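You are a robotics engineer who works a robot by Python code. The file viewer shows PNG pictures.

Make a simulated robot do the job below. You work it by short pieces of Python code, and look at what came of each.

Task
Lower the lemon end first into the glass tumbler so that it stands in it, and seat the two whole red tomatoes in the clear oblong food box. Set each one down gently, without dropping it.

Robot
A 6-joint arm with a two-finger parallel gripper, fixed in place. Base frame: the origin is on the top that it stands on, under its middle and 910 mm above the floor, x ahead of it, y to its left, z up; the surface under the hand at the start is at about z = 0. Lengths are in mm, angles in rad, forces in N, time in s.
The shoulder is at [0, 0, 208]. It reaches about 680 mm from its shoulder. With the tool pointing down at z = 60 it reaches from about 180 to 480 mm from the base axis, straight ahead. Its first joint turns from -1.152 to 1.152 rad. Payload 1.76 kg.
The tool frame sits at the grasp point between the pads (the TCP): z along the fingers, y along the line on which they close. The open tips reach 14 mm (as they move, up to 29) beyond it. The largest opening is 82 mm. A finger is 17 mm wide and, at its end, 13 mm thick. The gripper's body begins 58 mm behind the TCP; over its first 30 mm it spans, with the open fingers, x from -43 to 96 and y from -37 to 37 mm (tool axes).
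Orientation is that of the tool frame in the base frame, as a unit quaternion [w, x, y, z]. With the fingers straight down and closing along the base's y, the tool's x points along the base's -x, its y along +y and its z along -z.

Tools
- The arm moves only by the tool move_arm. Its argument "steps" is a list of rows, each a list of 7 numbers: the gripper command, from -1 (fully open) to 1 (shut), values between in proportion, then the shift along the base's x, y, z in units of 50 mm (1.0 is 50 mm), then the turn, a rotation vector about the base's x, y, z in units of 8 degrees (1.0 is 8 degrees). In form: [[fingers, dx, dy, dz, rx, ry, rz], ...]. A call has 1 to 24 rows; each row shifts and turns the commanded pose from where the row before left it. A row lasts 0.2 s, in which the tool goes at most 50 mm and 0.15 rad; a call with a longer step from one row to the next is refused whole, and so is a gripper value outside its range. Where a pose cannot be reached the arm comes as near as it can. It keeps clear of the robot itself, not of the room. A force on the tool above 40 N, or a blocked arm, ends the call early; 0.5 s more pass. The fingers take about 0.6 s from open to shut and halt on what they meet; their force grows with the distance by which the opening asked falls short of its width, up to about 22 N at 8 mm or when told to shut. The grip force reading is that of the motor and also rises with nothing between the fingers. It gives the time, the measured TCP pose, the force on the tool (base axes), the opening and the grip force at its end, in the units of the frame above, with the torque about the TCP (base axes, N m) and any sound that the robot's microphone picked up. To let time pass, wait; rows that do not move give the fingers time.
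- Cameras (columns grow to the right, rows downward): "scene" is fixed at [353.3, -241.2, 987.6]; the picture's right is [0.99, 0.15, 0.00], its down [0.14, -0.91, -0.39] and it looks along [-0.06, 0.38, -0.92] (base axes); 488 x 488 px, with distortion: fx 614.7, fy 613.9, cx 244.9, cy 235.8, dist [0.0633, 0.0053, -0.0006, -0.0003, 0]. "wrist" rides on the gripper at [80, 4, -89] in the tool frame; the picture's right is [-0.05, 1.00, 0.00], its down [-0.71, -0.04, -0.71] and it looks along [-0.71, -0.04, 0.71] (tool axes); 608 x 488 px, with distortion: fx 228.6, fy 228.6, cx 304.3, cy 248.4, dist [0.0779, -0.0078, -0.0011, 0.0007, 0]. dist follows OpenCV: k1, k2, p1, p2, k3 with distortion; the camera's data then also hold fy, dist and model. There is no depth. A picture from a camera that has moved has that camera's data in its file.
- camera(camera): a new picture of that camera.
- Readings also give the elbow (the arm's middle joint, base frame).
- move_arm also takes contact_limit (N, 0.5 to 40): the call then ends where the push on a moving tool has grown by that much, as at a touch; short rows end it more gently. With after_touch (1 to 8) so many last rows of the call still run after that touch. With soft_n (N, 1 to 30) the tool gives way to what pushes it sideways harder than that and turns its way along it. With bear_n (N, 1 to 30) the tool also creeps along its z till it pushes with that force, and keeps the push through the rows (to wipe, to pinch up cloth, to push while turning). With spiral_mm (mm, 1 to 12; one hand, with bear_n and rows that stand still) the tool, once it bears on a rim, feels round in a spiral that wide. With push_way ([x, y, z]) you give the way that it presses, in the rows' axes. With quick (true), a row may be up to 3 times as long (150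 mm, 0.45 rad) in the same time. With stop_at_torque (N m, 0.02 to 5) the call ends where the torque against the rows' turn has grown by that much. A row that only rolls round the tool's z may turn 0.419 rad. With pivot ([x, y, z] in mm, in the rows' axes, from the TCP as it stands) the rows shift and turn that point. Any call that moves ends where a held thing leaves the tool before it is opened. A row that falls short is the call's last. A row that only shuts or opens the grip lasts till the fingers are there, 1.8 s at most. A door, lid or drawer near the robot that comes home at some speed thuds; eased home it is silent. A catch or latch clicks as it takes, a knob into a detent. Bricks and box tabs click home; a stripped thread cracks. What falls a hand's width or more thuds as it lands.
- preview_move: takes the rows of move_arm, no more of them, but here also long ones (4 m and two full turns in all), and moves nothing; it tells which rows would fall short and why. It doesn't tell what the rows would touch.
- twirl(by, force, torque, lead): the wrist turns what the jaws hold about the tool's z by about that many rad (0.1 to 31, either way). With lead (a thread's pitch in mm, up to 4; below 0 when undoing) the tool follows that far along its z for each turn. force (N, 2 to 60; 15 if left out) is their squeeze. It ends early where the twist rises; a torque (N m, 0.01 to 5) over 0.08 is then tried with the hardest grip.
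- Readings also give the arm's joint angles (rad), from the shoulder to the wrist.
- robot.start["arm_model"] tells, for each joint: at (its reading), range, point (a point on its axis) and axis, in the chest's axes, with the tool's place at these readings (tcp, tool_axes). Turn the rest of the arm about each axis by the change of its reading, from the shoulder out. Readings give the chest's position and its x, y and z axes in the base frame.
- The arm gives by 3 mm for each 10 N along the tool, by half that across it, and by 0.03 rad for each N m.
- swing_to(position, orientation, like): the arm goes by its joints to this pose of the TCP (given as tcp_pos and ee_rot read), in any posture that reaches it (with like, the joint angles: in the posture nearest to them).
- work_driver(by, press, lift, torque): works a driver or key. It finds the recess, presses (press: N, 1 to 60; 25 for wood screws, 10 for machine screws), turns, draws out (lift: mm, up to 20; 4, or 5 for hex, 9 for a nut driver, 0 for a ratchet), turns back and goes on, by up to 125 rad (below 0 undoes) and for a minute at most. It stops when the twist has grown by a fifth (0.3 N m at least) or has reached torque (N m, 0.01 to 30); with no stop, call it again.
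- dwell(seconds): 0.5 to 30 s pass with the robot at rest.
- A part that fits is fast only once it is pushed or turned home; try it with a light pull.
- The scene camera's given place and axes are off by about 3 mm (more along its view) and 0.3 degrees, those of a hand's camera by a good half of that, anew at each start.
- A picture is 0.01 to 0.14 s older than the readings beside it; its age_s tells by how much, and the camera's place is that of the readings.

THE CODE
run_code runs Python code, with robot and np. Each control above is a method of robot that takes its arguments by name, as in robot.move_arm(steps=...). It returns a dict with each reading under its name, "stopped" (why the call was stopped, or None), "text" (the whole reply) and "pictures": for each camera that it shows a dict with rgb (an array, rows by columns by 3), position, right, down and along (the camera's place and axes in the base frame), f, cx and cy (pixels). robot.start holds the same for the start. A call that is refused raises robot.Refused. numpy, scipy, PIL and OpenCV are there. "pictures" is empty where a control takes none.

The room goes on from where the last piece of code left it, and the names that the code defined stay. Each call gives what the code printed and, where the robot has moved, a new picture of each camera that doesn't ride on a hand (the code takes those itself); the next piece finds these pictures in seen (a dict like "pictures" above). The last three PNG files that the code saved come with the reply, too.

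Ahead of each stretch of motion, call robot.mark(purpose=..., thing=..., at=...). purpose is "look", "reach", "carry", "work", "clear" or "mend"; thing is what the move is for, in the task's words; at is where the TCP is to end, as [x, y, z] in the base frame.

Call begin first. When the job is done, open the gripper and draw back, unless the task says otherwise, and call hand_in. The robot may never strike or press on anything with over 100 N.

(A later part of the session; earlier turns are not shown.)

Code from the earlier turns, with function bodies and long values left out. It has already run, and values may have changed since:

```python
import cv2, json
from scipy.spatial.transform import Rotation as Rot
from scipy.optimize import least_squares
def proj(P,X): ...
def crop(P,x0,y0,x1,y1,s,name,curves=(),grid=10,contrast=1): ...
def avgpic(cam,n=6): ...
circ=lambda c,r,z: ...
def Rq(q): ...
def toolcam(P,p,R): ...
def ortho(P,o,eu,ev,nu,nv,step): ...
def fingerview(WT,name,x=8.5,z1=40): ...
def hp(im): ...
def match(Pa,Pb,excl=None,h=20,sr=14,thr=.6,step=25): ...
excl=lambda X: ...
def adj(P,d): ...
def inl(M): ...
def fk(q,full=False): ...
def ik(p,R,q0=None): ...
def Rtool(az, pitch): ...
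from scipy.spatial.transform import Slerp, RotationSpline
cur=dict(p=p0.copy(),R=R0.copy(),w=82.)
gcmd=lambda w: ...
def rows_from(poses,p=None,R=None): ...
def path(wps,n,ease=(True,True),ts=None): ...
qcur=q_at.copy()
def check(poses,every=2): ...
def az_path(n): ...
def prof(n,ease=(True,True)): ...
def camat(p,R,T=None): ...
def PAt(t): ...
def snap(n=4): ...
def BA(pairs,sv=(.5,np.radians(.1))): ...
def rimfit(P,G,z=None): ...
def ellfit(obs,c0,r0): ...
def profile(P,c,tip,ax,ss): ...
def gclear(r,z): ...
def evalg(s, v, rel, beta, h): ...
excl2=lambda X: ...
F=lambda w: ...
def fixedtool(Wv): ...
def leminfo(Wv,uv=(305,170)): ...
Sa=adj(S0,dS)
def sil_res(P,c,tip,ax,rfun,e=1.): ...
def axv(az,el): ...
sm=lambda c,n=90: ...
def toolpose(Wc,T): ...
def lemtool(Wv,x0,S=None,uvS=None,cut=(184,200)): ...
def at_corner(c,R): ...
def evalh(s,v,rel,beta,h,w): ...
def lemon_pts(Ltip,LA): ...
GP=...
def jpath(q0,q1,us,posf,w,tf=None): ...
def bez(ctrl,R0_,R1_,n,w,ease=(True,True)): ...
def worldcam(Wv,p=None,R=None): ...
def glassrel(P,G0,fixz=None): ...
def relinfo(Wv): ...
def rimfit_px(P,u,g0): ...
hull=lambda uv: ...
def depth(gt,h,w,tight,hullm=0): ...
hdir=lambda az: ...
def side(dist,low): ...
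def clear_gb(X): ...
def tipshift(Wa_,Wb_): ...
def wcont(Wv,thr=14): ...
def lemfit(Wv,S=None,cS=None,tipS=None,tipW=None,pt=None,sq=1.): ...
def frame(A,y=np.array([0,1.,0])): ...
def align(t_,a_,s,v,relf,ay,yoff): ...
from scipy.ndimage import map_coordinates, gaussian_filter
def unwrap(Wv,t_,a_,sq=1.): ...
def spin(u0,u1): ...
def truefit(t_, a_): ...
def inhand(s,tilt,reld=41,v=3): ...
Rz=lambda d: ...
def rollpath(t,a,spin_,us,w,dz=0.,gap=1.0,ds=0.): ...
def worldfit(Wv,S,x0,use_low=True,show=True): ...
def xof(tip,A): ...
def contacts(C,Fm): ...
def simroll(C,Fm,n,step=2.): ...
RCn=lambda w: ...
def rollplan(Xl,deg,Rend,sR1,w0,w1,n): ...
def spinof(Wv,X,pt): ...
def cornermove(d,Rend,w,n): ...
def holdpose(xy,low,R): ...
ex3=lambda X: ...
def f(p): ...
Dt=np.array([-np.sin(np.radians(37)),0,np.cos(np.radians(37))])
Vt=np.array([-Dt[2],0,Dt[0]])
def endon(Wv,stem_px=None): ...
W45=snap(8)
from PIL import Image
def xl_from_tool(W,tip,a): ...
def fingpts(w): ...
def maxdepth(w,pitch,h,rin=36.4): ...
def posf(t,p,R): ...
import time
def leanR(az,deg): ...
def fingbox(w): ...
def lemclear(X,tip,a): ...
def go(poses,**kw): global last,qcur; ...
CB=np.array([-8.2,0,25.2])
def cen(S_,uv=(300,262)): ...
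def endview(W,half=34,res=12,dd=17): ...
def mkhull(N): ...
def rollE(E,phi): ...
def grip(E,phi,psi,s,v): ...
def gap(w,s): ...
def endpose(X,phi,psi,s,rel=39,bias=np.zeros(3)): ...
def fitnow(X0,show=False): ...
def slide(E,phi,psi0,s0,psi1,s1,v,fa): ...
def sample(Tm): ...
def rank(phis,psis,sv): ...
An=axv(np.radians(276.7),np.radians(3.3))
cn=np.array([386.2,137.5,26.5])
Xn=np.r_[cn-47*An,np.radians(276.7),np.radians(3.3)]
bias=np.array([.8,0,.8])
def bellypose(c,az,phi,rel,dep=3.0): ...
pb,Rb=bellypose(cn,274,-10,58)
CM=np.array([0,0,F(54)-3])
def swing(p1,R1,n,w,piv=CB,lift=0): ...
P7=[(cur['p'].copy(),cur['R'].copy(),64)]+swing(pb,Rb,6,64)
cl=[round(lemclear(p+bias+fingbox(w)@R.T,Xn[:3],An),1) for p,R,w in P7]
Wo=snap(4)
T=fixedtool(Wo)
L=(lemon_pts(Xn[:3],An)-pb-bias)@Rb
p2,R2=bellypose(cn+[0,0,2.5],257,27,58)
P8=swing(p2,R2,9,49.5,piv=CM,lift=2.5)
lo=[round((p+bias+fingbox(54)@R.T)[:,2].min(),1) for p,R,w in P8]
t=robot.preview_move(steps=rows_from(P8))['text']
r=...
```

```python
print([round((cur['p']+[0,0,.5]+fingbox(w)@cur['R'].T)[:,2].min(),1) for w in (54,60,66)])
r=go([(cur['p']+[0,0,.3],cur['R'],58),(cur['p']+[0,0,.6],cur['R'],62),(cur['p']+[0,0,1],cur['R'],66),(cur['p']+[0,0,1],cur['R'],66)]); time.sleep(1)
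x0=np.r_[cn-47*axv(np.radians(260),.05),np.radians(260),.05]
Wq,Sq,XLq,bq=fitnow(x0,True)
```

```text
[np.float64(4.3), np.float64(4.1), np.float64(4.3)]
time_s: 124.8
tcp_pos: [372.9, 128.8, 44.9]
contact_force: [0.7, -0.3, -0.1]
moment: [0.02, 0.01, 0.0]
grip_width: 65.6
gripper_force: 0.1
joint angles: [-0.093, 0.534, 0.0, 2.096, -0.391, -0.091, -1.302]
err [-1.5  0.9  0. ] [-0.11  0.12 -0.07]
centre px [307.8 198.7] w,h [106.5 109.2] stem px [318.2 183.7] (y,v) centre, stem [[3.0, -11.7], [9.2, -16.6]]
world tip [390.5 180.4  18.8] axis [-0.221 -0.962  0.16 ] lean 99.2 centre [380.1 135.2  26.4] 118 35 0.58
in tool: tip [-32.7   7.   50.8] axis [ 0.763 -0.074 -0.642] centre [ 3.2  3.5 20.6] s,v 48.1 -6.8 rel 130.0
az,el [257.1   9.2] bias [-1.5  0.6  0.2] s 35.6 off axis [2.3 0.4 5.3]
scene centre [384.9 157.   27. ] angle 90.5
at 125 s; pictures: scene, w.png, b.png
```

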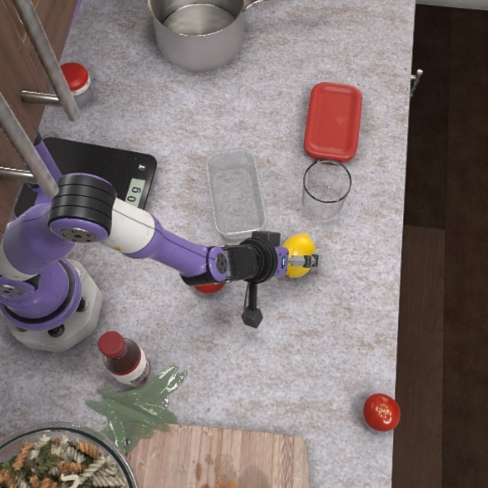

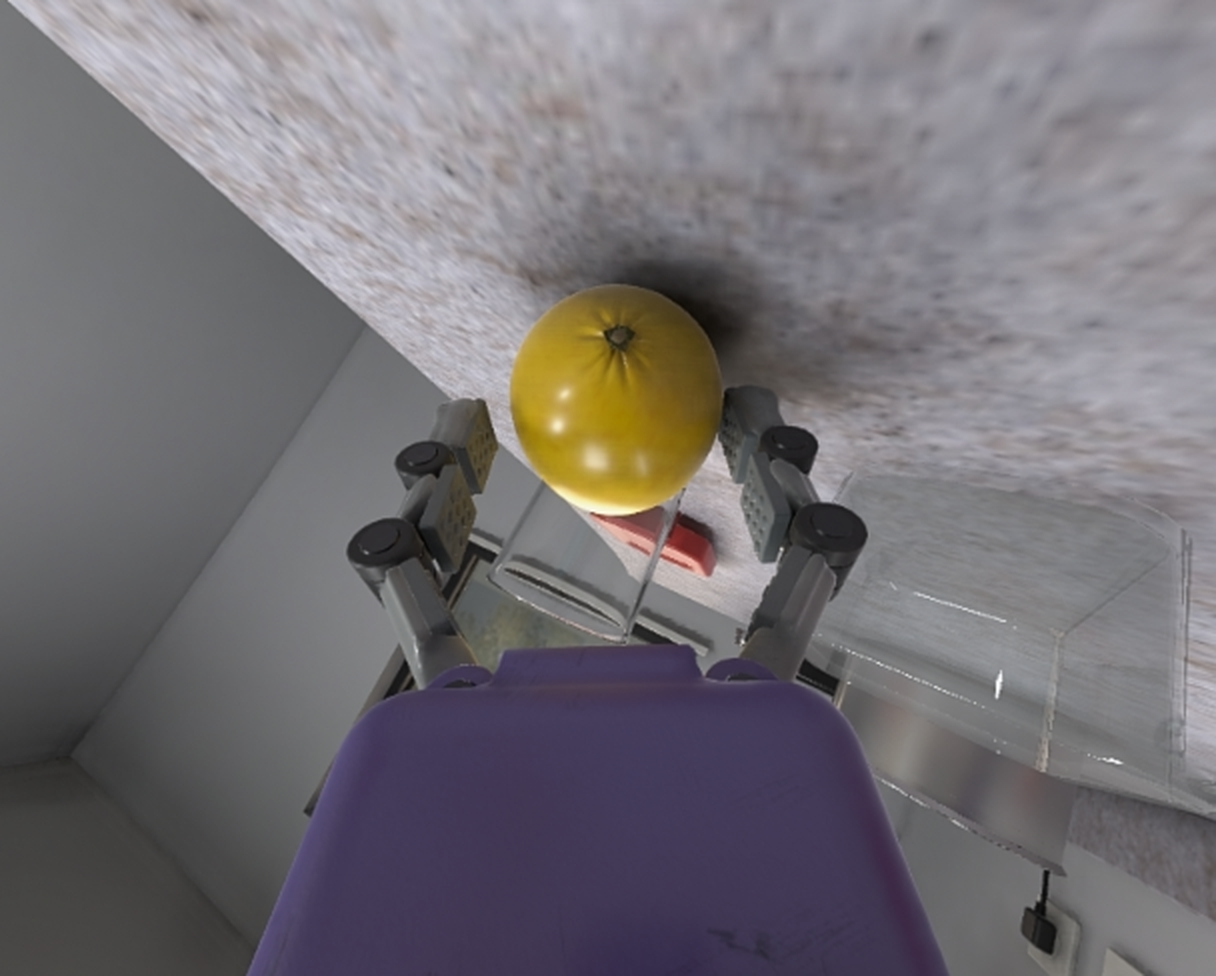

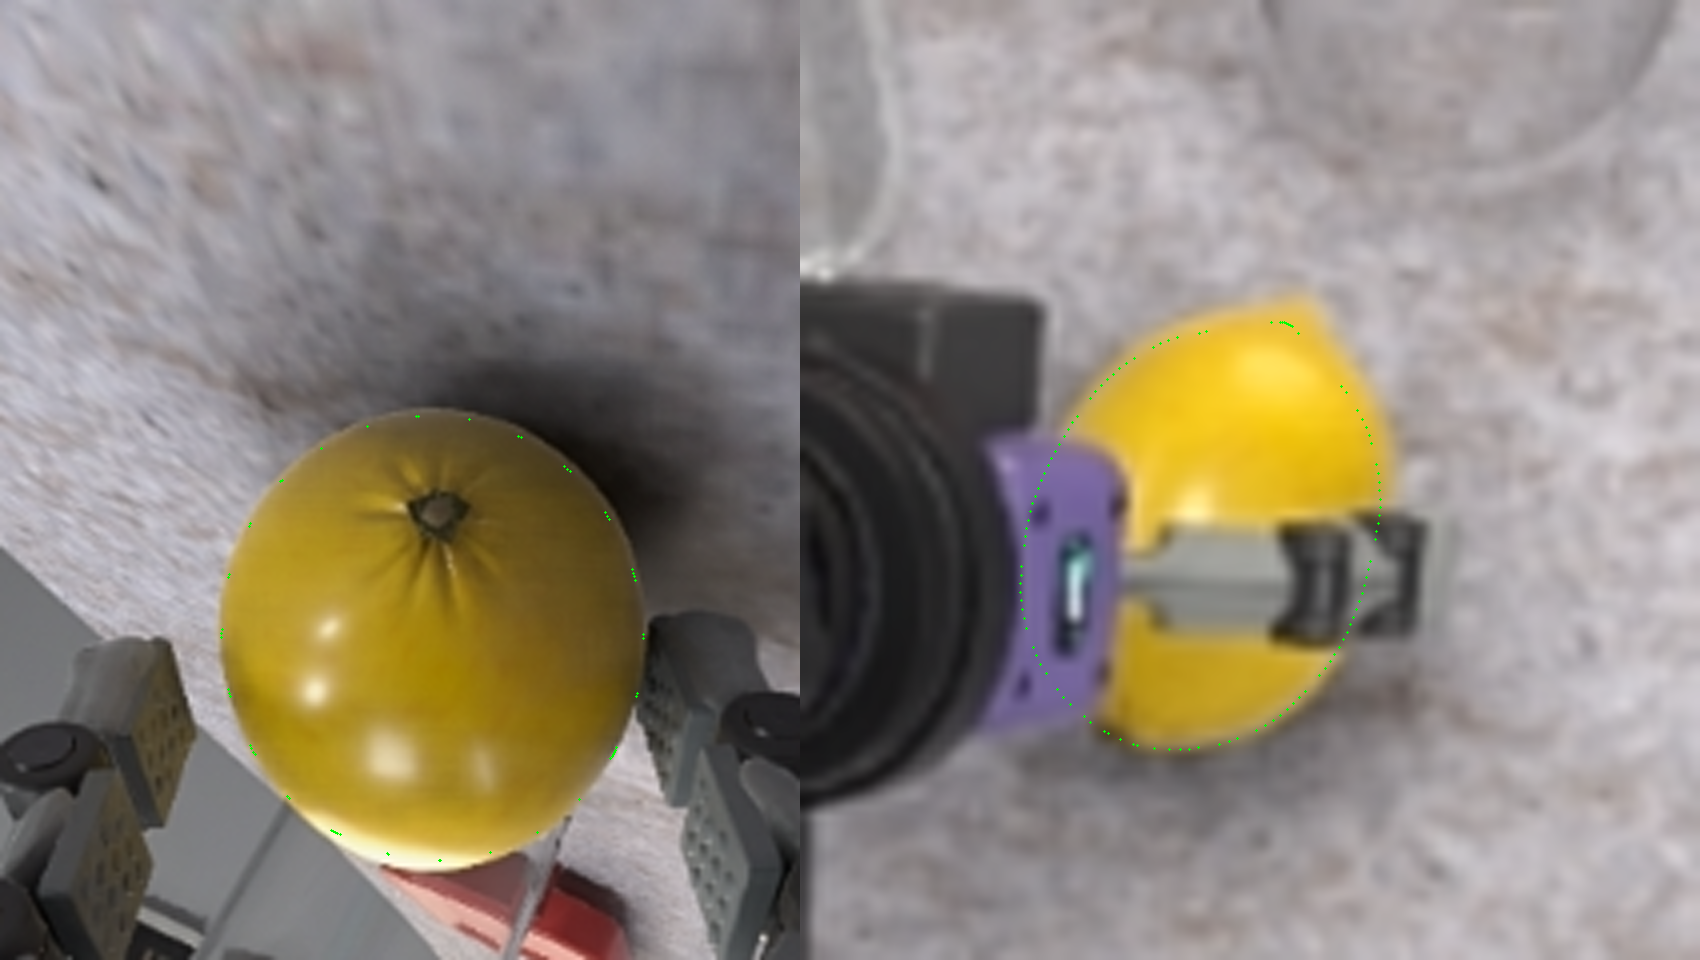

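```python
Aq=axv(np.radians(256),np.radians(4)); Xq=np.r_[np.array([380.5,136.5,26.5])-47*Aq,np.radians(256),np.radians(4)]
bias=np.array([-.5,0,.8])
pe,Re=endpose(Xq,-4,0,64.5,38,bias); P9=swing(pe,Re,9,lambda t:74 if t<.85 else 64); P9.append(P9[-1])
cl=[round(lemclear(p+bias+fingbox(w)@R.T,Xq[:3],Aq),1) for p,R,w in P9]; lo=[round((p+fingbox(w)@R.T)[:,2].min(),1) for p,R,w in P9]; t=robot.preview_move(steps=rows_from(P9))['text']; print(cl,min(lo),t,pe+Re@[80,4,-89]); check(P9,4)
assert min(cl)>2 and min(lo)>4 and 'every row' in t
robot.mark(purpose="reach",thing="lemon",at=[float(x) for x in pe])
r=go(P9); time.sleep(.5); Wr,Sr,XLr,br=fitnow(Xq,False)
Image.fromarray(np.hstack([endview(W45),endview(Wr)])).save('b.png')
```

```text
[4.4, 5.0, 5.9, 6.9, 8.2, 9.7, 5.1, 6.0, 6.5, 6.5] 6.1 every row is in reach [338.15537894 -19.07880602  38.06646756]
max step 5.516497835353024 0.10089826803823043
0 [374. 127.  45.] [-0.07  0.54  2.08 -0.42 -0.07 -1.3 ] 0.0 [[140, 10, 393], [259, 18, 233], [281, 40, 192]] cam [339.   7.  59.]
4 [373. 109.  41.] [ 0.14  0.69  1.87 -0.73  0.24 -1.2 ] 0.0 [[165, -23, 370], [293, -41, 217], [318, -10, 185]] cam [342. -12.  37.]
8 [372.  96.  38.] [ 0.26  0.87  1.65 -0.97  0.45 -1.02] 0.0 [[186, -49, 338], [318, -83, 191], [345, -46, 168]] cam [340. -24.  20.]
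9 [372.  96.  38.] [ 0.26  0.87  1.65 -0.97  0.45 -1.02] 0.0 [[186, -49, 338], [318, -83, 191], [345, -46, 168]] cam [340. -24.  20.]
time_s: 127.1
tcp_pos: [370.0, 96.8, 36.9]
contact_force: [-0.3, -0.3, 0.4]
moment: [0.04, 0.02, 0.0]
grip_width: 63.6
gripper_force: 0.0
joint angles: [0.253, 0.867, 0.0, 1.656, -0.96, 0.443, -1.028]
err [-1.5  0.9 -0.8] [-0.34 -0.06 -0.01]
centre px [302.4 215.7] w,h [84.8 88.8] stem px [301.1 210.3] (y,v) centre, stem [[-1.2, -0.4], [-0.4, -3.3]]
world tip [393.8 181.9  26. ] axis [-0.276 -0.961  0.005] lean 90.3 centre [380.9 136.7  26.2] 91 72 0.61
in tool: tip [-51.   -2.7  72.5] axis [ 0.671  0.03  -0.741] centre [-19.5  -1.3  37.7] s,v 74.8 -12.2 rel 137.8
az,el [254.    0.3] bias [-1.3  1.3 -0.4] s 63.8 off axis [-0.7  0.2  0. ]
scene centre [381.6 138.3  27. ] angle 23.8
at 127 s; pictures: scene, w.png, b.png
```

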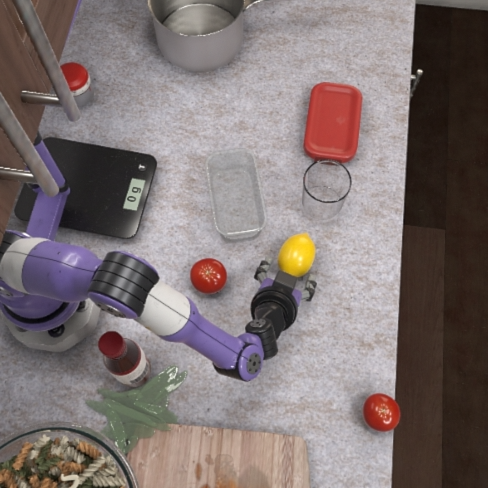

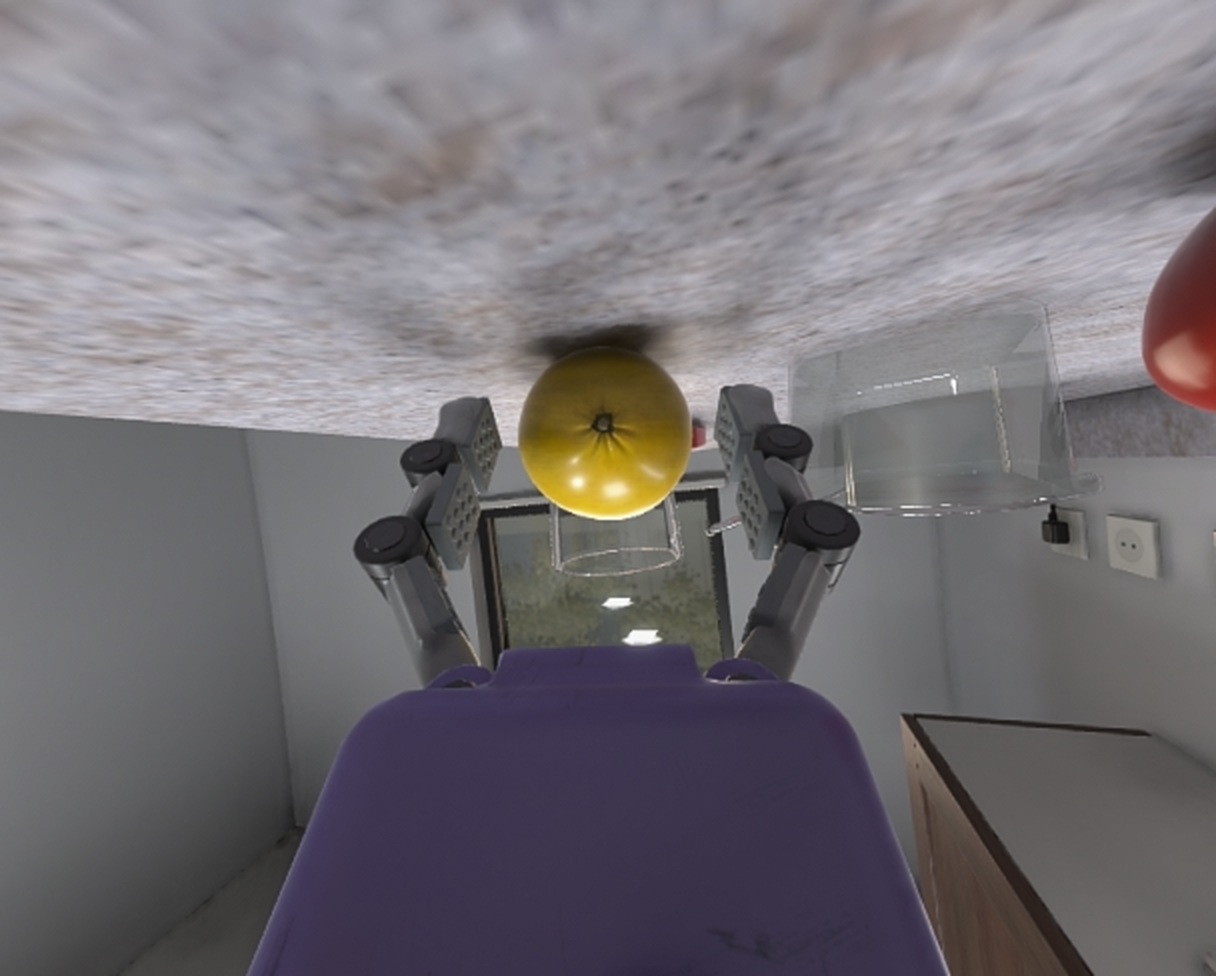

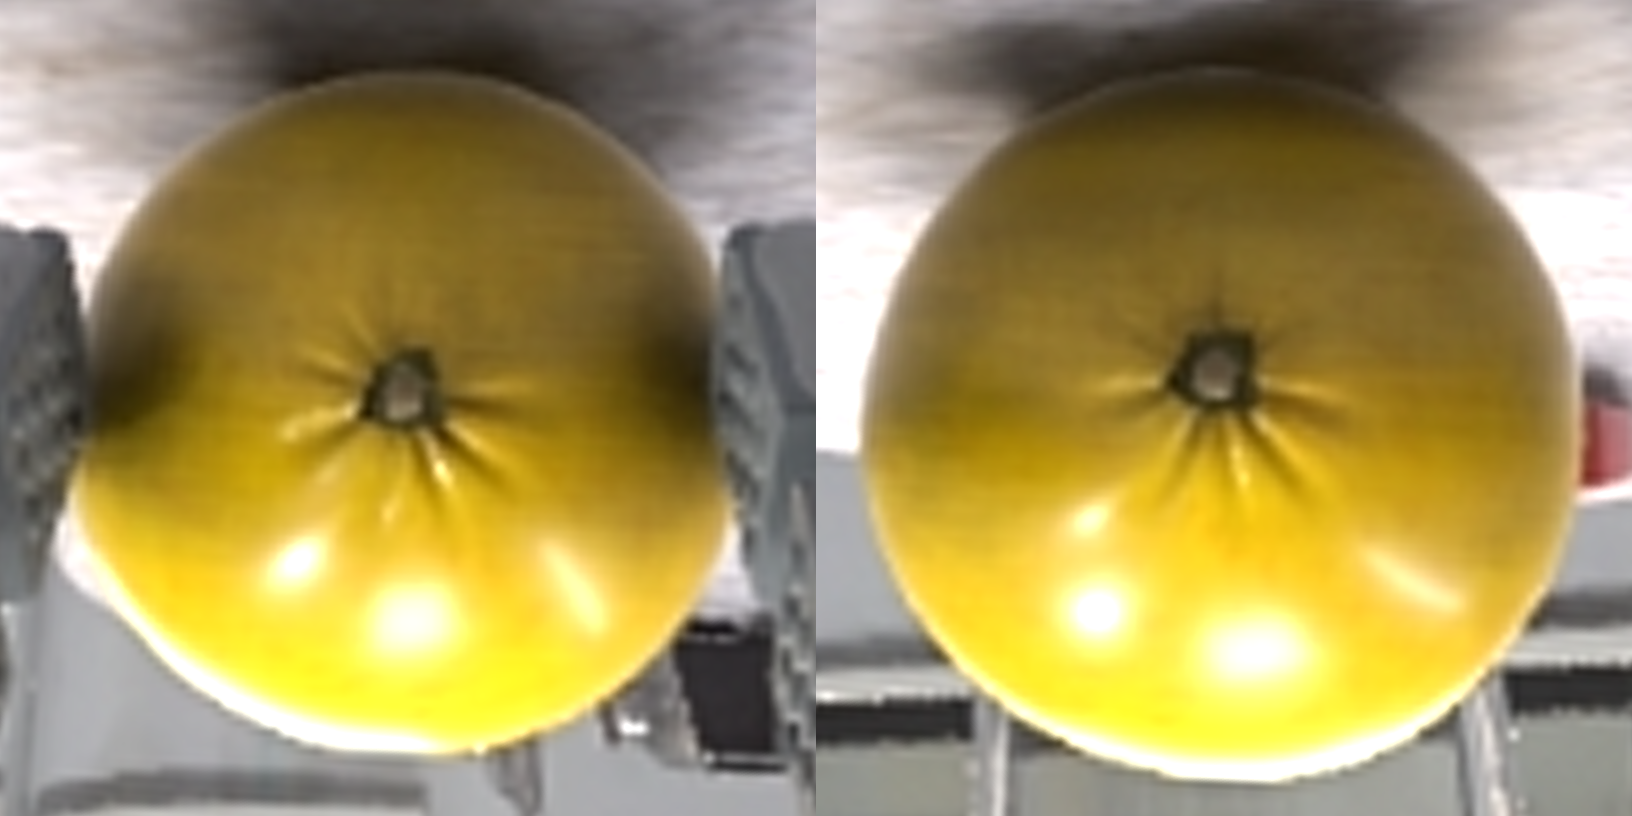

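```python
from scipy.ndimage import map_coordinates, gaussian_filter1d
def rect(W,half=36,res=6):
    T=fixedtool(W); d=CB+17*Dt-T['position']; d/=np.linalg.norm(d); ex=np.array([0,1.,0]); ex-=d*(ex@d); ex/=np.linalg.norm(ex); ey=np.cross(d,ex)
    g=np.arange(-half,half+1e-6,1/res); X=T['position']+d*160+g[None,:,None]*ex+g[:,None,None]*ey
    u=proj(T,X.reshape(-1,3)).reshape(len(g),len(g),2).astype(np.float32)
    return cv2.remap(np.asarray(W['rgb']).astype(np.float32),u[...,0],u[...,1],cv2.INTER_CUBIC)
def silh(W):
    im=rect(W); ch=im[...,0]-im[...,2]; ang=np.radians(np.r_[35:146:4,215:326:4]); rr_=np.arange(20,35,.1); c=np.zeros(2)
    for it in range(2):
        P=[]
        for a in ang:
            x=c[0]+rr_*np.cos(a); y=c[1]+rr_*np.sin(a); pr=map_coordinates(ch,[(y+36)*6,(x+36)*6],order=1,mode='nearest'); gd=-gaussian_filter1d(pr,4,order=1); k=gd[30:-15].argmax()+30; w=np.clip(gd[k-15:k+16]-.4*gd[k],0,None); r0=(w*rr_[k-15:k+16]).sum()/w.sum(); P.append(c+r0*np.array([np.cos(a),np.sin(a)]))
        P=np.array(P); f=least_squares(lambda p:np.linalg.norm(P-p[:2],axis=1)-p[2],[*c,28],loss='soft_l1',f_scale=.3).x; c=f[:2]
    b=gaussian_filter(ch,9); b=b[216-70:216+70,216-70:216+70]; m=np.clip(b.min()+25-b,0,None); yy,xx=np.mgrid[-70:70,-70:70]/6; st=np.array([(m*xx).sum(),(m*yy).sum()])/m.sum()
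    aa=np.radians(np.arange(360)); pol=np.array([map_coordinates(np.log(im[...,0]+20),[(st[1]+r*np.sin(aa)+36)*6,(st[0]+r*np.cos(aa)+36)*6],order=1) for r in np.arange(2.8,8,.4)*f[2]/28]); pol-=gaussian_filter1d(pol,30,axis=1,mode='wrap')
    return f,st,pol
ref=silh(W45)
def cmp(W,name=''):
    f,st,pol=silh(W); cc=[(np.roll(pol,-k,1)*ref[2]).sum() for k in range(-90,91)]
    print(name,'centre',np.round(f[:2]-ref[0][:2],2),'stem',np.round(st-ref[1],2),'r',round(f[2],2),'deeper by',round(160*(1-ref[0][2]/f[2]),1),'roll',int(np.argmax(cc))-90)
for n in 'W44 W45 W40 W36 Wa Wg Wh Wi Wj Wk Wl Wm Wn Wr'.split(): cmp(globals()[n],n)
```

```text
W44 centre [ 0.02 -1.74] stem [-3.51 -2.19] r 27.78 deeper by -0.2 roll -1
W45 centre [0. 0.] stem [0. 0.] r 27.81 deeper by 0.0 roll 0
W40 centre [-0.14 -0.15] stem [-0.04 -0.21] r 27.69 deeper by -0.7 roll 0
W36 centre [-0.19 -0.23] stem [-0.11 -0.3 ] r 27.53 deeper by -1.6 roll 0
Wa centre [-0.69 -3.3 ] stem [0.22 2.67] r 27.84 deeper by 0.2 roll -4
Wg centre [0.09 1.14] stem [-1.07  0.95] r 27.87 deeper by 0.3 roll -27
Wh centre [-0.58  0.85] stem [-4.91  0.81] r 27.42 deeper by -2.3 roll 62
Wi centre [0.2  1.42] stem [-5.12  1.57] r 28.18 deeper by 2.1 roll -30
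Wj centre [-0.06  1.23] stem [-9.09  1.51] r 27.75 deeper by -0.3 roll 58
Wk centre [-1.48  1.75] stem [-8.12  1.74] r 27.0 deeper by -4.8 roll 47
Wl centre [-1.64  2.07] stem [-4.44  0.74] r 29.07 deeper by 6.9 roll 50
Wm centre [-0.9   2.33] stem [-3.58  0.78] r 28.57 deeper by 4.3 roll 52
Wn centre [0.32 2.25] stem [-6.17  1.49] r 27.67 deeper by -0.8 roll 49
Wr centre [-1.89  2.24] stem [-1.84 -0.9 ] r 28.39 deeper by 3.3 roll 9
at 127 s; pictures: none, as the robot has not moved
```

```python
def tweak(droll=0,dy=0,dv=0,ddeep=0,dyaw=0):
    R=cur['R']; c=cur['p']+R@CB; D=R@Dt; R2=Rot.from_rotvec(-D*np.radians(droll)).as_matrix()@Rot.from_rotvec(R@Vt*np.radians(dyaw)).as_matrix()@R
    return c+R@(np.array([0,dy,0])+dv*Vt+ddeep*Dt)-R2@CB,R2
pe,Re=tweak(-9,-1.6,.6,-.5); P10=swing(pe,Re,4,58); P10.append(P10[-1])
lo=min((p+fingbox(w)@R.T)[:,2].min() for p,R,w in P10); t=robot.preview_move(steps=rows_from(P10))['text']; print(lo,(pe+fingbox(46)@Re.T)[:,2].min(),t,Re[:,1])
assert lo>4 and 'every row' in t
r=go(P10); Ws=snap(5); cmp(Ws); Ss=dict(Sa,rgb=avgpic('scene')['rgb']); cen(Ss,(297,256))
```

```text
6.914684826808529 6.498689679067816 every row is in reach [-0.94097406  0.25358853  0.22418893]
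time_s: 128.4
tcp_pos: [372.9, 96.3, 36.7]
contact_force: [0.1, -0.5, 0.4]
moment: [0.01, 0.0, 0.01]
grip_width: 57.4
gripper_force: 0.0
joint angles: [0.264, 0.962, 0.0, 1.485, -1.07, 0.567, -0.798]
err [-1.4  1.6 -1.3] [-0.09  0.12  0.03]
 centre [-0.69  1.56] stem [-0.96 -1.54] r 28.38 deeper by 3.2 roll 3
scene centre [381.5 137.7  27. ] angle 22.7
at 128 s; pictures: scene, w.png
```

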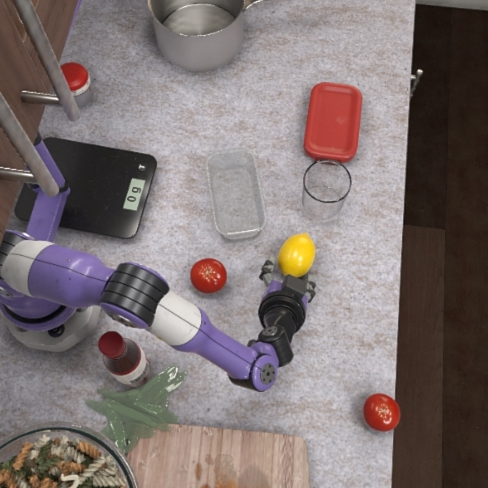

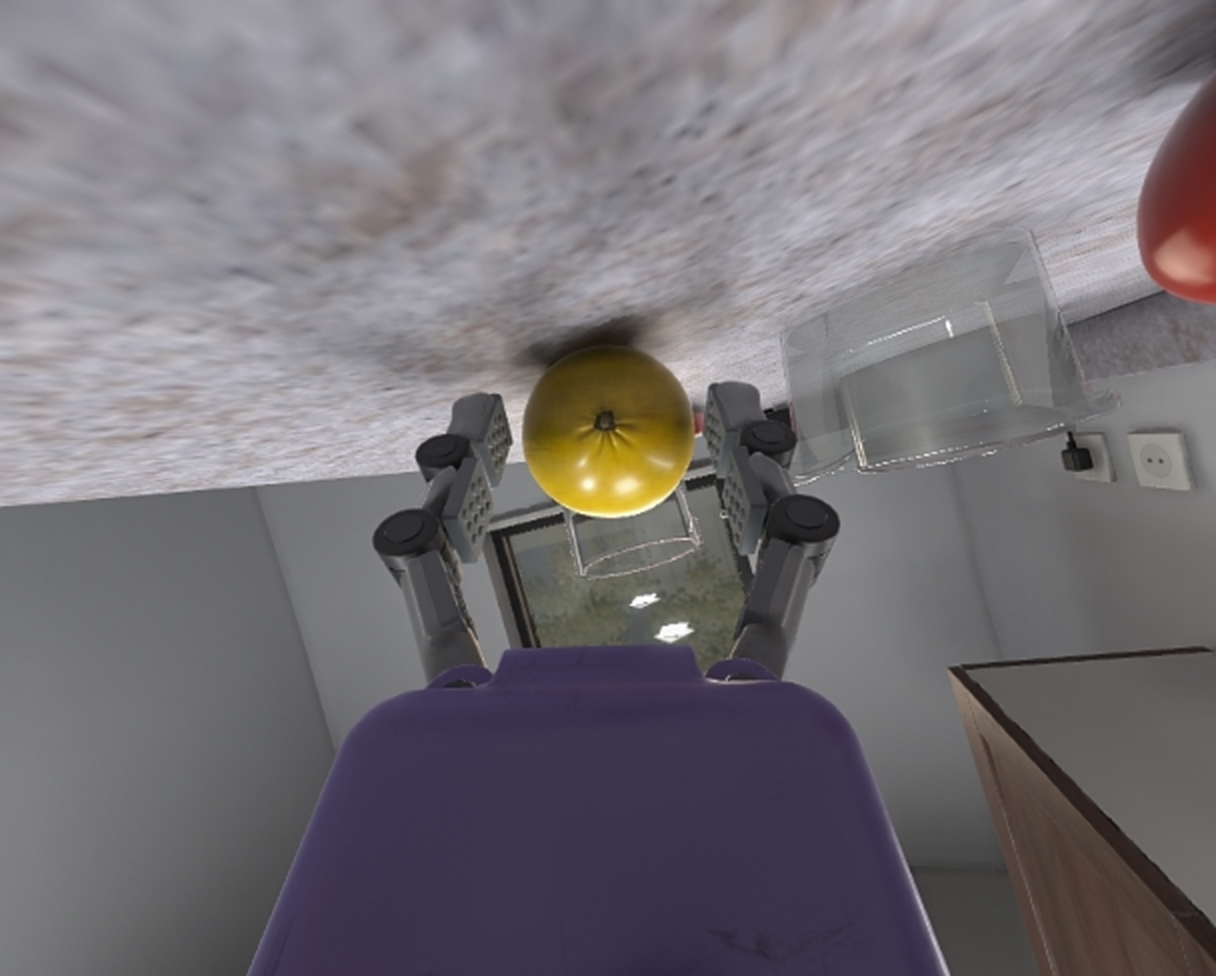

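```python
r=go([(cur['p'],cur['R'],45)]); Wt=snap(5); cmp(Wt); cen(dict(Sa,rgb=avgpic('scene')['rgb']),(297,256))
```

```text
time_s: 129.3
tcp_pos: [373.0, 96.1, 37.1]
contact_force: [0.4, 0.2, 1.4]
mean force: [0.18, 0.08, 0.42]
moment: [0.03, 0.01, -0.01]
grip_width: 47.7
gripper_force: 6.7
joint angles: [0.264, 0.96, 0.0, 1.485, -1.072, 0.567, -0.796]
err [-1.3  1.4 -0.9] [-0.09  0.12  0.03]
 centre [-0.33  1.42] stem [-0.94 -2.1 ] r 27.85 deeper by 0.2 roll 2
scene centre [381.8 138.1  27. ] angle 22.5
at 129 s; pictures: scene, w.png
```

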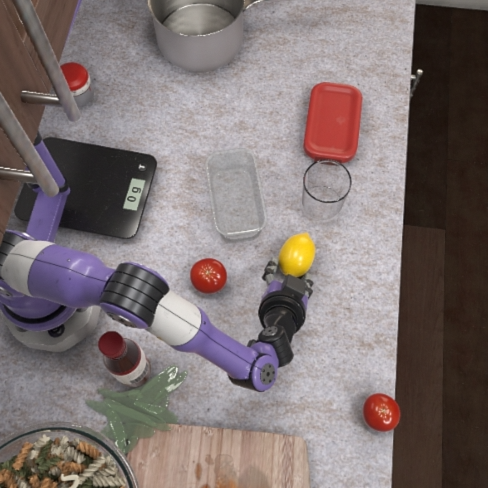

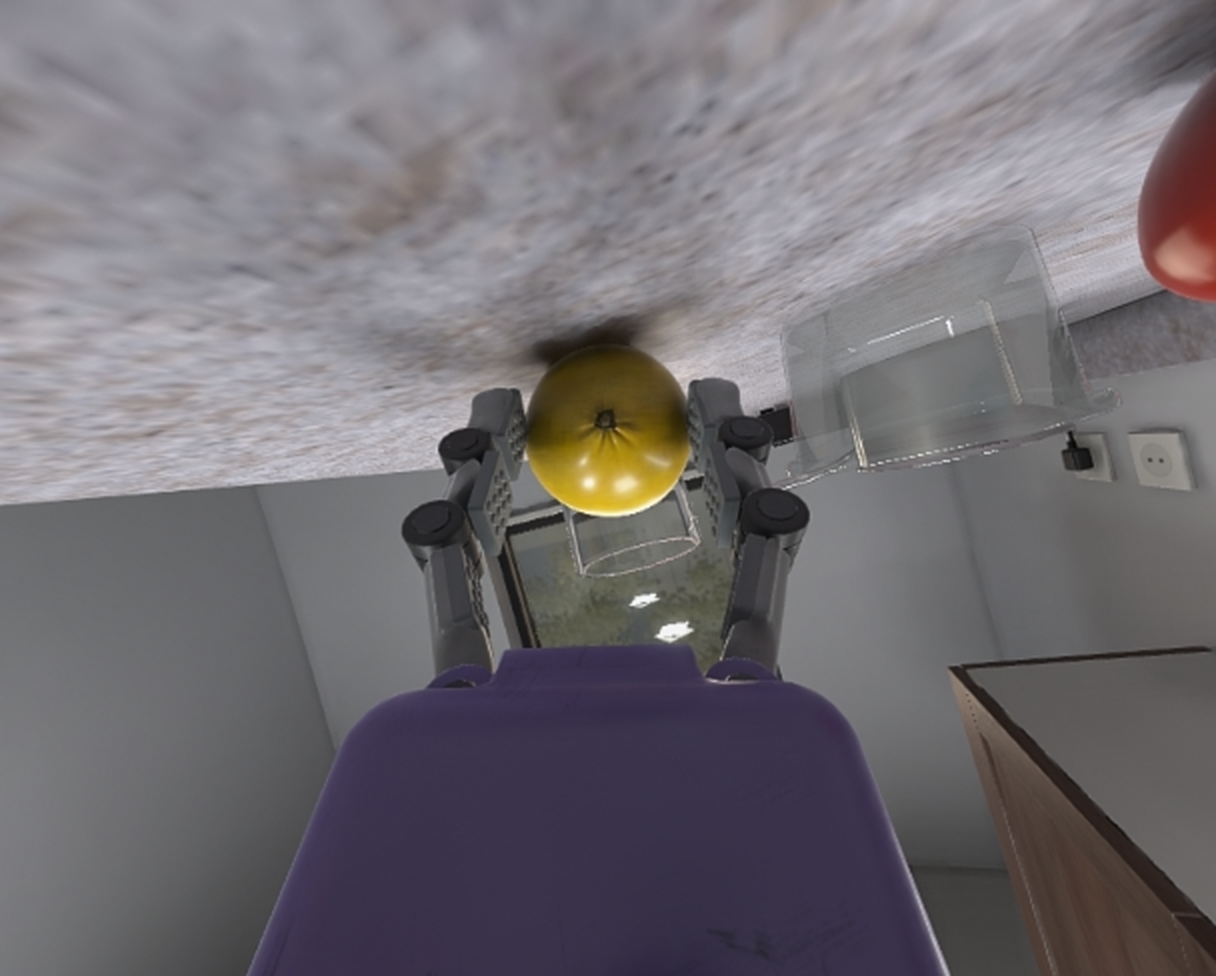

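```python
r=go([(cur['p'],cur['R'],41.5),(cur['p'],cur['R'],37)]); Wu=snap(5); cmp(Wu); Su=dict(Sa,rgb=avgpic('scene')['rgb']); cen(Su,(297,256)); endon(Wu)
XLu,pt=worldfit(Wu,Su,XLr,use_low=True,show=False); print(np.degrees(XLu[3:]),pt-cur['p'])
```

```text
time_s: 130.3
tcp_pos: [371.7, 94.9, 36.7]
contact_force: [-1.1, 0.0, 0.1]
mean force: [0.29, -0.21, 0.56]
moment: [0.04, 0.02, -0.05]
grip_width: 46.3
gripper_force: 20.2
joint angles: [0.264, 0.962, 0.0, 1.484, -1.073, 0.567, -0.794]
err [-2.6  0.2 -1.3] [-0.    0.18  0.06]
 centre [-0.45  1.12] stem [-0.84 -2.33] r 27.72 deeper by -0.5 roll 3
scene centre [381.8 138.1  27. ] angle 23.1
centre px [303.4 214.2] w,h [78.5 88.2] stem px [302.4 208.1] (y,v) centre, stem [[-0.4, -1.4], [0.3, -4.4]]
world tip [393.8 183.6  21. ] axis [-0.259 -0.964  0.065] lean 93.7 centre [381.7 138.3  24. ] 75 70 0.88
in tool: tip [-49.   -1.3  78. ] axis [ 0.623  0.014 -0.782] centre [-19.7  -0.6  41.3] s,v 76.9 -11.9 rel 141.4
[254.98524505   3.71089867] [-1.69040978  0.59854711 -1.0814928 ]
at 130 s; pictures: scene, w.png
```

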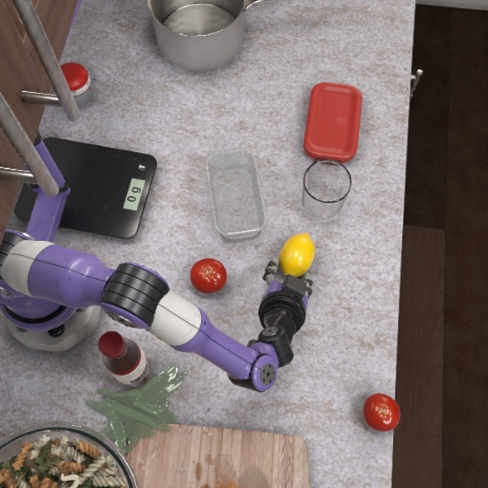

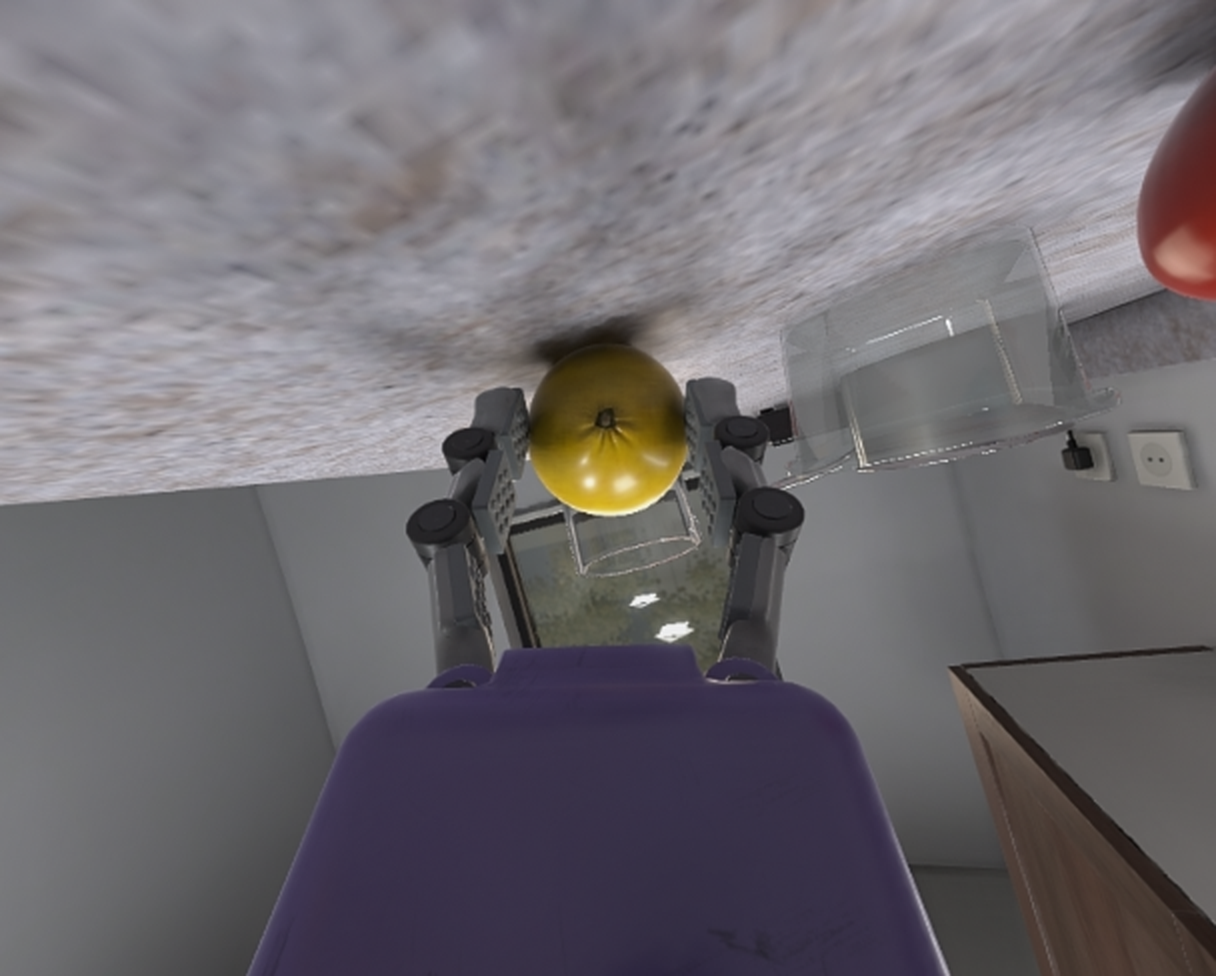

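```python
def lemT(rel,v=1.5,s=65.5):
    D=np.array([-np.sin(np.radians(rel)),0,np.cos(np.radians(rel))]); V=np.array([-D[2],0,D[0]]); tip=CB-v*V+s*D; return tip,-D
tip3,a3=lemT(43); LT3=lemon_pts(tip3,a3); cT3=tip3+47*a3
c0=cur['p']+cur['R']@cT3; print(c0,cur['R']@a3)
R1=Rtool(340,50); p1=np.array([c0[0]+3,c0[1]+10,70])-R1@cT3; q1,e=ik(p1,R1,np.array([-.66,.53,1.75,.6,.5,-2.4])); print(q1,e)
q0,_=ik(cur['p'],cur['R'],qcur); low0=(cur['p']+LT3@cur['R'].T)[:,2].min(); print(low0)
for t in np.linspace(0,1,11):
    p,R=fk(q0+(q1-q0)*t); a=R@a3; print(round(t,1),'tilt',round(np.degrees(np.arccos(a[2]))),'torque frac',round(np.cross(-a,[0,0,-1])@R[:,1],2),'y',np.round(R[:,1],2))
```

```text
[382.81236416 136.67831346  26.26180735] [-0.26347462 -0.96455243 -0.01482385]
[-0.73968369  0.47055553  1.82872674  0.66098713  0.38234759 -2.45245746] 2.1246501764923188e-13
-1.9436425516965201
0.0 tilt 91 torque frac 0.97 y [-0.94  0.25  0.22]
0.1 tilt 85 torque frac 0.99 y [-0.98  0.19  0.08]
0.2 tilt 78 torque frac 0.98 y [-1.    0.08 -0.05]
0.3 tilt 70 torque frac 0.93 y [-0.99 -0.05 -0.16]
0.4 tilt 62 torque frac 0.85 y [-0.95 -0.2  -0.25]
0.5 tilt 53 torque frac 0.74 y [-0.88 -0.36 -0.31]
0.6 tilt 44 torque frac 0.61 y [-0.79 -0.52 -0.32]
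0.7 tilt 34 torque frac 0.47 y [-0.68 -0.67 -0.29]
0.8 tilt 23 torque frac 0.32 y [-0.57 -0.79 -0.23]
0.9 tilt 13 torque frac 0.18 y [-0.45 -0.88 -0.13]
1.0 tilt 3 torque frac 0.05 y [-0.34 -0.94  0.  ]
at 130 s; pictures: none, as the robot has not moved
```

```python
def posg(gapf):
    def f(t,p,R):
        c=np.r_[c0[:2]+min(1,t*1.5)*np.array([3,10]),0]; pp=c-R@cT3; low=(pp+LT3@R.T)[:,2].min(); return pp+[0,0,low0+gapf(t)-low]
    return f
P11=jpath(q0,q1,prof(10)*.42,posg(lambda t:1.5*(t/.42)**2),37); check(P11,3)
t=robot.preview_move(steps=rows_from(P11))['text']; lo=min((p+fingbox(46)@R.T)[:,2].min() for p,R,w in P11); print(t,lo); assert 'every row' in t and lo>4
robot.mark(purpose="carry",thing="lemon",at=[float(x) for x in P11[-1][0]])
r=go(P11); print(robot.dwell(seconds=1)['mean force']); Wv=snap(5); cmp(Wv)
```

```text
max step 5.128845750526802 0.1299488378495836
0 [375.  95.  39.] [ 0.26  0.95  1.49 -1.05  0.57 -0.82] 0.0 [[195, -51, 322], [338, -88, 188], [365, -49, 169]] cam [341. -24.  23.]
3 [378.  99.  46.] [ 0.16  0.81  1.57 -0.85  0.59 -1.04] 0.0 [[182, -30, 349], [334, -56, 222], [364, -21, 198]] cam [361. -25.  48.]
6 [382. 107.  57.] [ 0.01  0.66  1.66 -0.55  0.6  -1.35] 0.0 [[160, -2, 376], [323, -4, 260], [355, 23, 231]] cam [387. -14.  89.]
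9 [383. 112.  63.] [-0.08  0.59  1.69 -0.39  0.6  -1.51] 0.0 [[149, 12, 386], [314, 25, 274], [348, 47, 243]] cam [398.  -3. 111.]
every row is in reach 7.502823157502991
time_s: 132.7
tcp_pos: [382.4, 111.4, 63.1]
contact_force: [0.1, 1.3, -1.1]
moment: [-0.02, -0.01, 0.0]
grip_width: 45.7
gripper_force: 17.4
joint angles: [-0.08, 0.59, 0.0, 1.696, -0.393, 0.599, -1.506]
err [-1.  -0.4 -0. ] [0.05 0.18 0.02]
[-0.11, -0.07, -0.01]
 centre [-1.05  1.68] stem [ 0.74 -3.33] r 28.7 deeper by 5.0 roll 3
at 134 s; pictures: scene, w.png
```

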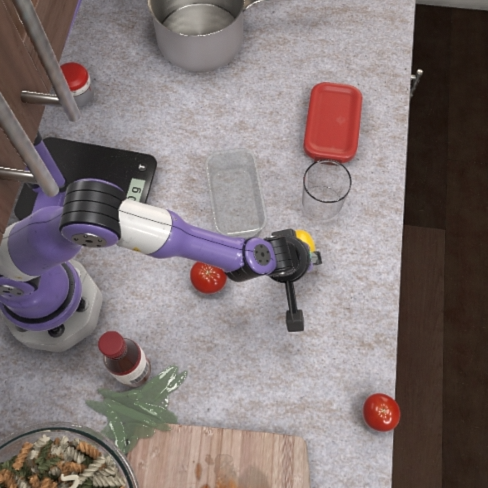

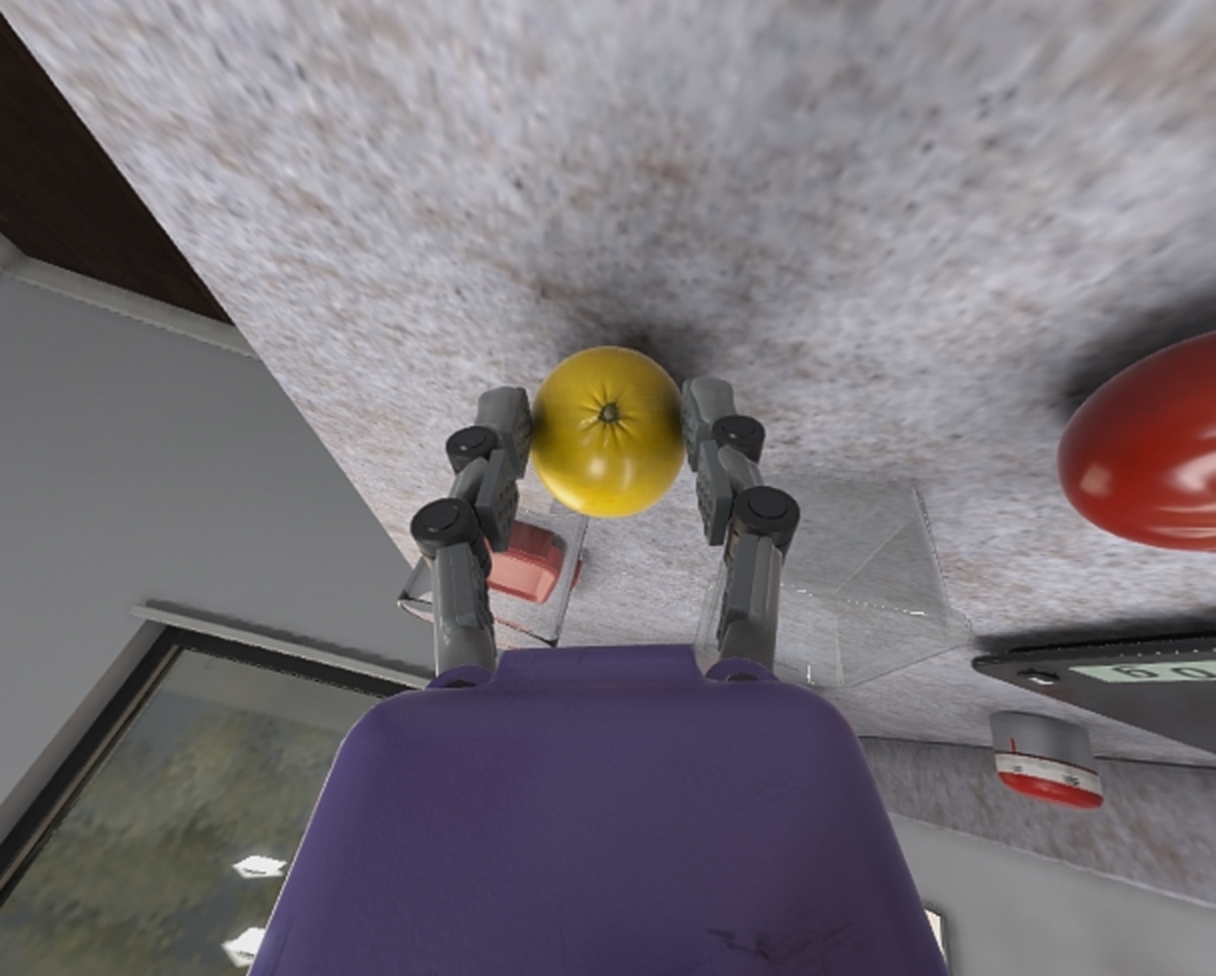

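```python
P12=jpath(q0,q1,.42+prof(6)*.18,posg(lambda t:1.5+5.5*((t-.42)/.18)**.6),33); check(P12,3)
t=robot.preview_move(steps=rows_from(P12))['text']; print(t); assert 'every row' in t
robot.mark(purpose="carry",thing="lemon",at=[float(x) for x in P12[-1][0]])
r=go(P12); d=robot.dwell(seconds=1); print(d['mean force'],d['grip_width'],d['gripper_force']); Ww=snap(5); cmp(Ww)
```

```text
max step 4.7454524067729995 0.10077452253817538
0 [384. 113.  65.] [-0.1   0.58  1.7  -0.37  0.6  -1.53] 0.0 [[146, 14, 388], [312, 30, 277], [347, 52, 246]] cam [400.  -0. 116.]
3 [384. 120.  75.] [-0.23  0.51  1.74 -0.14  0.58 -1.75] 0.0 [[131, 31, 397], [296, 69, 292], [333, 85, 259]] cam [410.  22. 148.]
5 [384. 124.  78.] [-0.28  0.5   1.75 -0.06  0.57 -1.83] 0.0 [[126, 36, 399], [289, 84, 295], [327, 97, 262]] cam [412.  32. 159.]
every row is in reach
time_s: 135.3
tcp_pos: [382.8, 124.0, 78.4]
contact_force: [-0.7, 0.2, -0.1]
moment: [-0.03, 0.0, -0.04]
grip_width: 44.9
gripper_force: 20.4
joint angles: [-0.286, 0.492, 0.0, 1.759, -0.049, 0.564, -1.822]
err [-1.6  0.3 -0. ] [-0.17 -0.19 -0.16]
[0.16, 0.02, -0.51] 44.9 19.5
 centre [-1.1  -1.03] stem [ 0.64 -0.1 ] r 28.16 deeper by 2.0 roll -2
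at 136 s; pictures: scene, w.png
```

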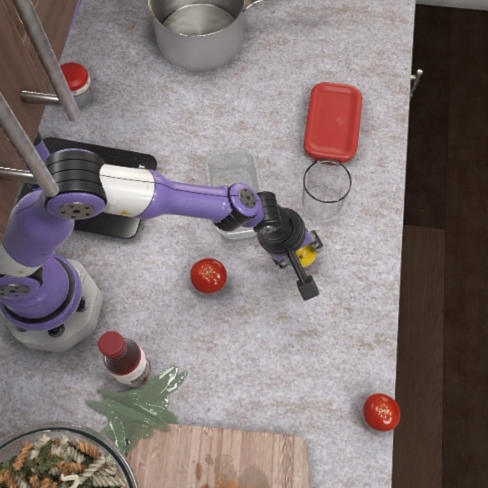

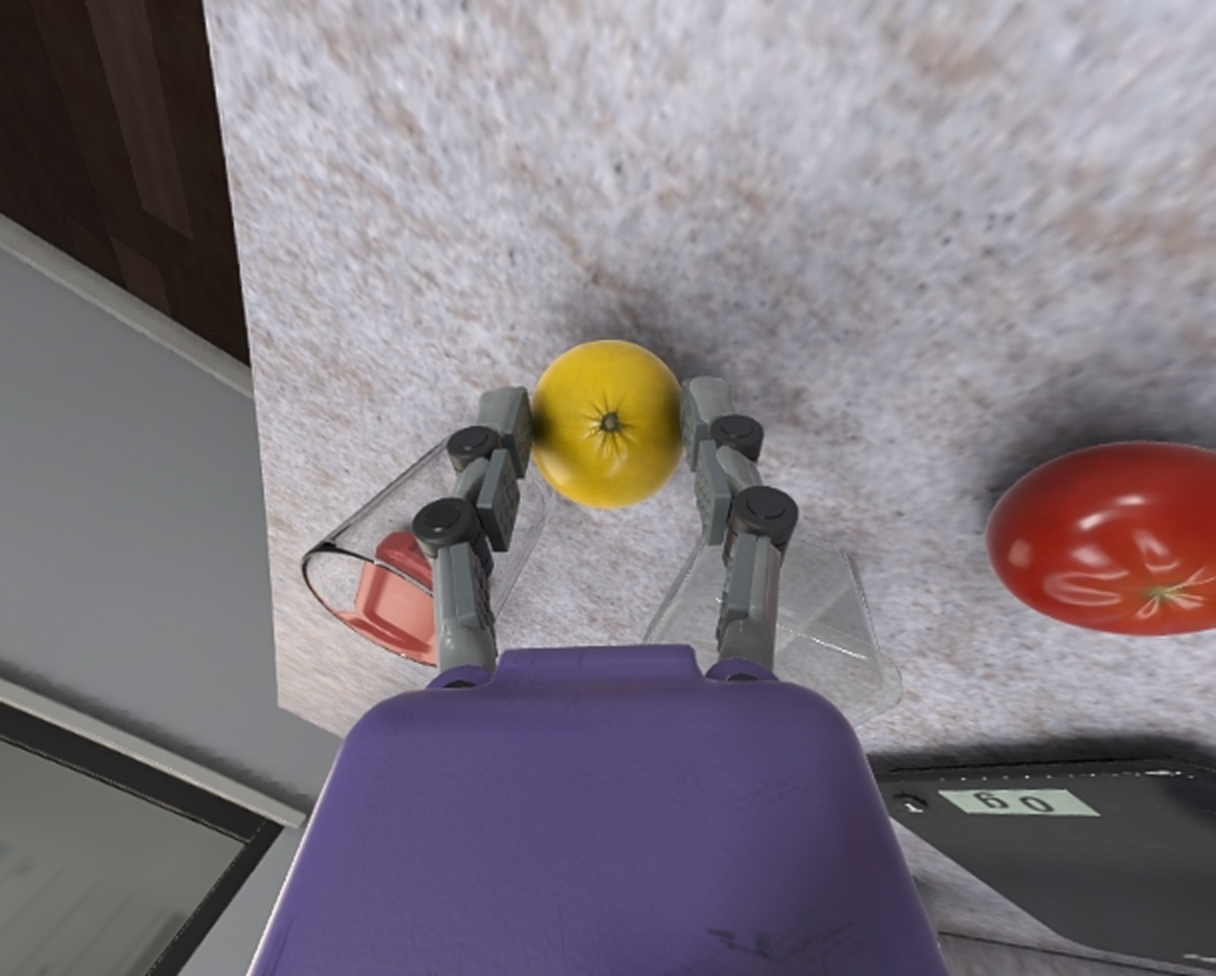

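```python
import re
from PIL import ImageDraw
names=sorted([k for k,v in globals().items() if re.fullmatch(r'W\d+',k) and isinstance(v,dict) and 'rgb' in v],key=lambda k:int(k[1:]))
ims=[]
for k in names[:24]:
    v=globals()[k]; im=Image.fromarray(np.clip(np.asarray(v['rgb'])[70:300,205:405],0,255).astype(np.uint8)).resize((300,345),Image.BICUBIC); d=ImageDraw.Draw(im)
    if 'tcp' in v:
        R=v['R']; d.text((3,3),f"{k} {np.round(v['tcp']).astype(int).tolist()} z{np.round(R[:,2],2).tolist()}",fill=(255,0,0))
    ims.append(np.asarray(im))
while len(ims)%6: ims.append(ims[-1]*0)
Image.fromarray(np.vstack([np.hstack(ims[i:i+6]) for i in range(0,len(ims),6)])).save('b.png'); print(names); print([k for k in W45.keys()])
```

```text
['W0', 'W1', 'W2', 'W3', 'W4', 'W5', 'W6', 'W7', 'W8', 'W9', 'W10', 'W11', 'W12', 'W13', 'W14', 'W15', 'W16', 'W17', 'W18', 'W19', 'W20', 'W21', 'W22', 'W23', 'W24', 'W25', 'W26', 'W27', 'W28', 'W29', 'W30', 'W31', 'W32', 'W33', 'W34', 'W35', 'W36', 'W37', 'W38', 'W39', 'W40', 'W41', 'W42', 'W43', 'W44', 'W45']
['position', 'right', 'down', 'along', 'f', 'cx', 'cy', 'fy', 'dist', 'model', 'age_s', 'rgb', 'tcp', 'R']
at 136 s; pictures: b.png
```

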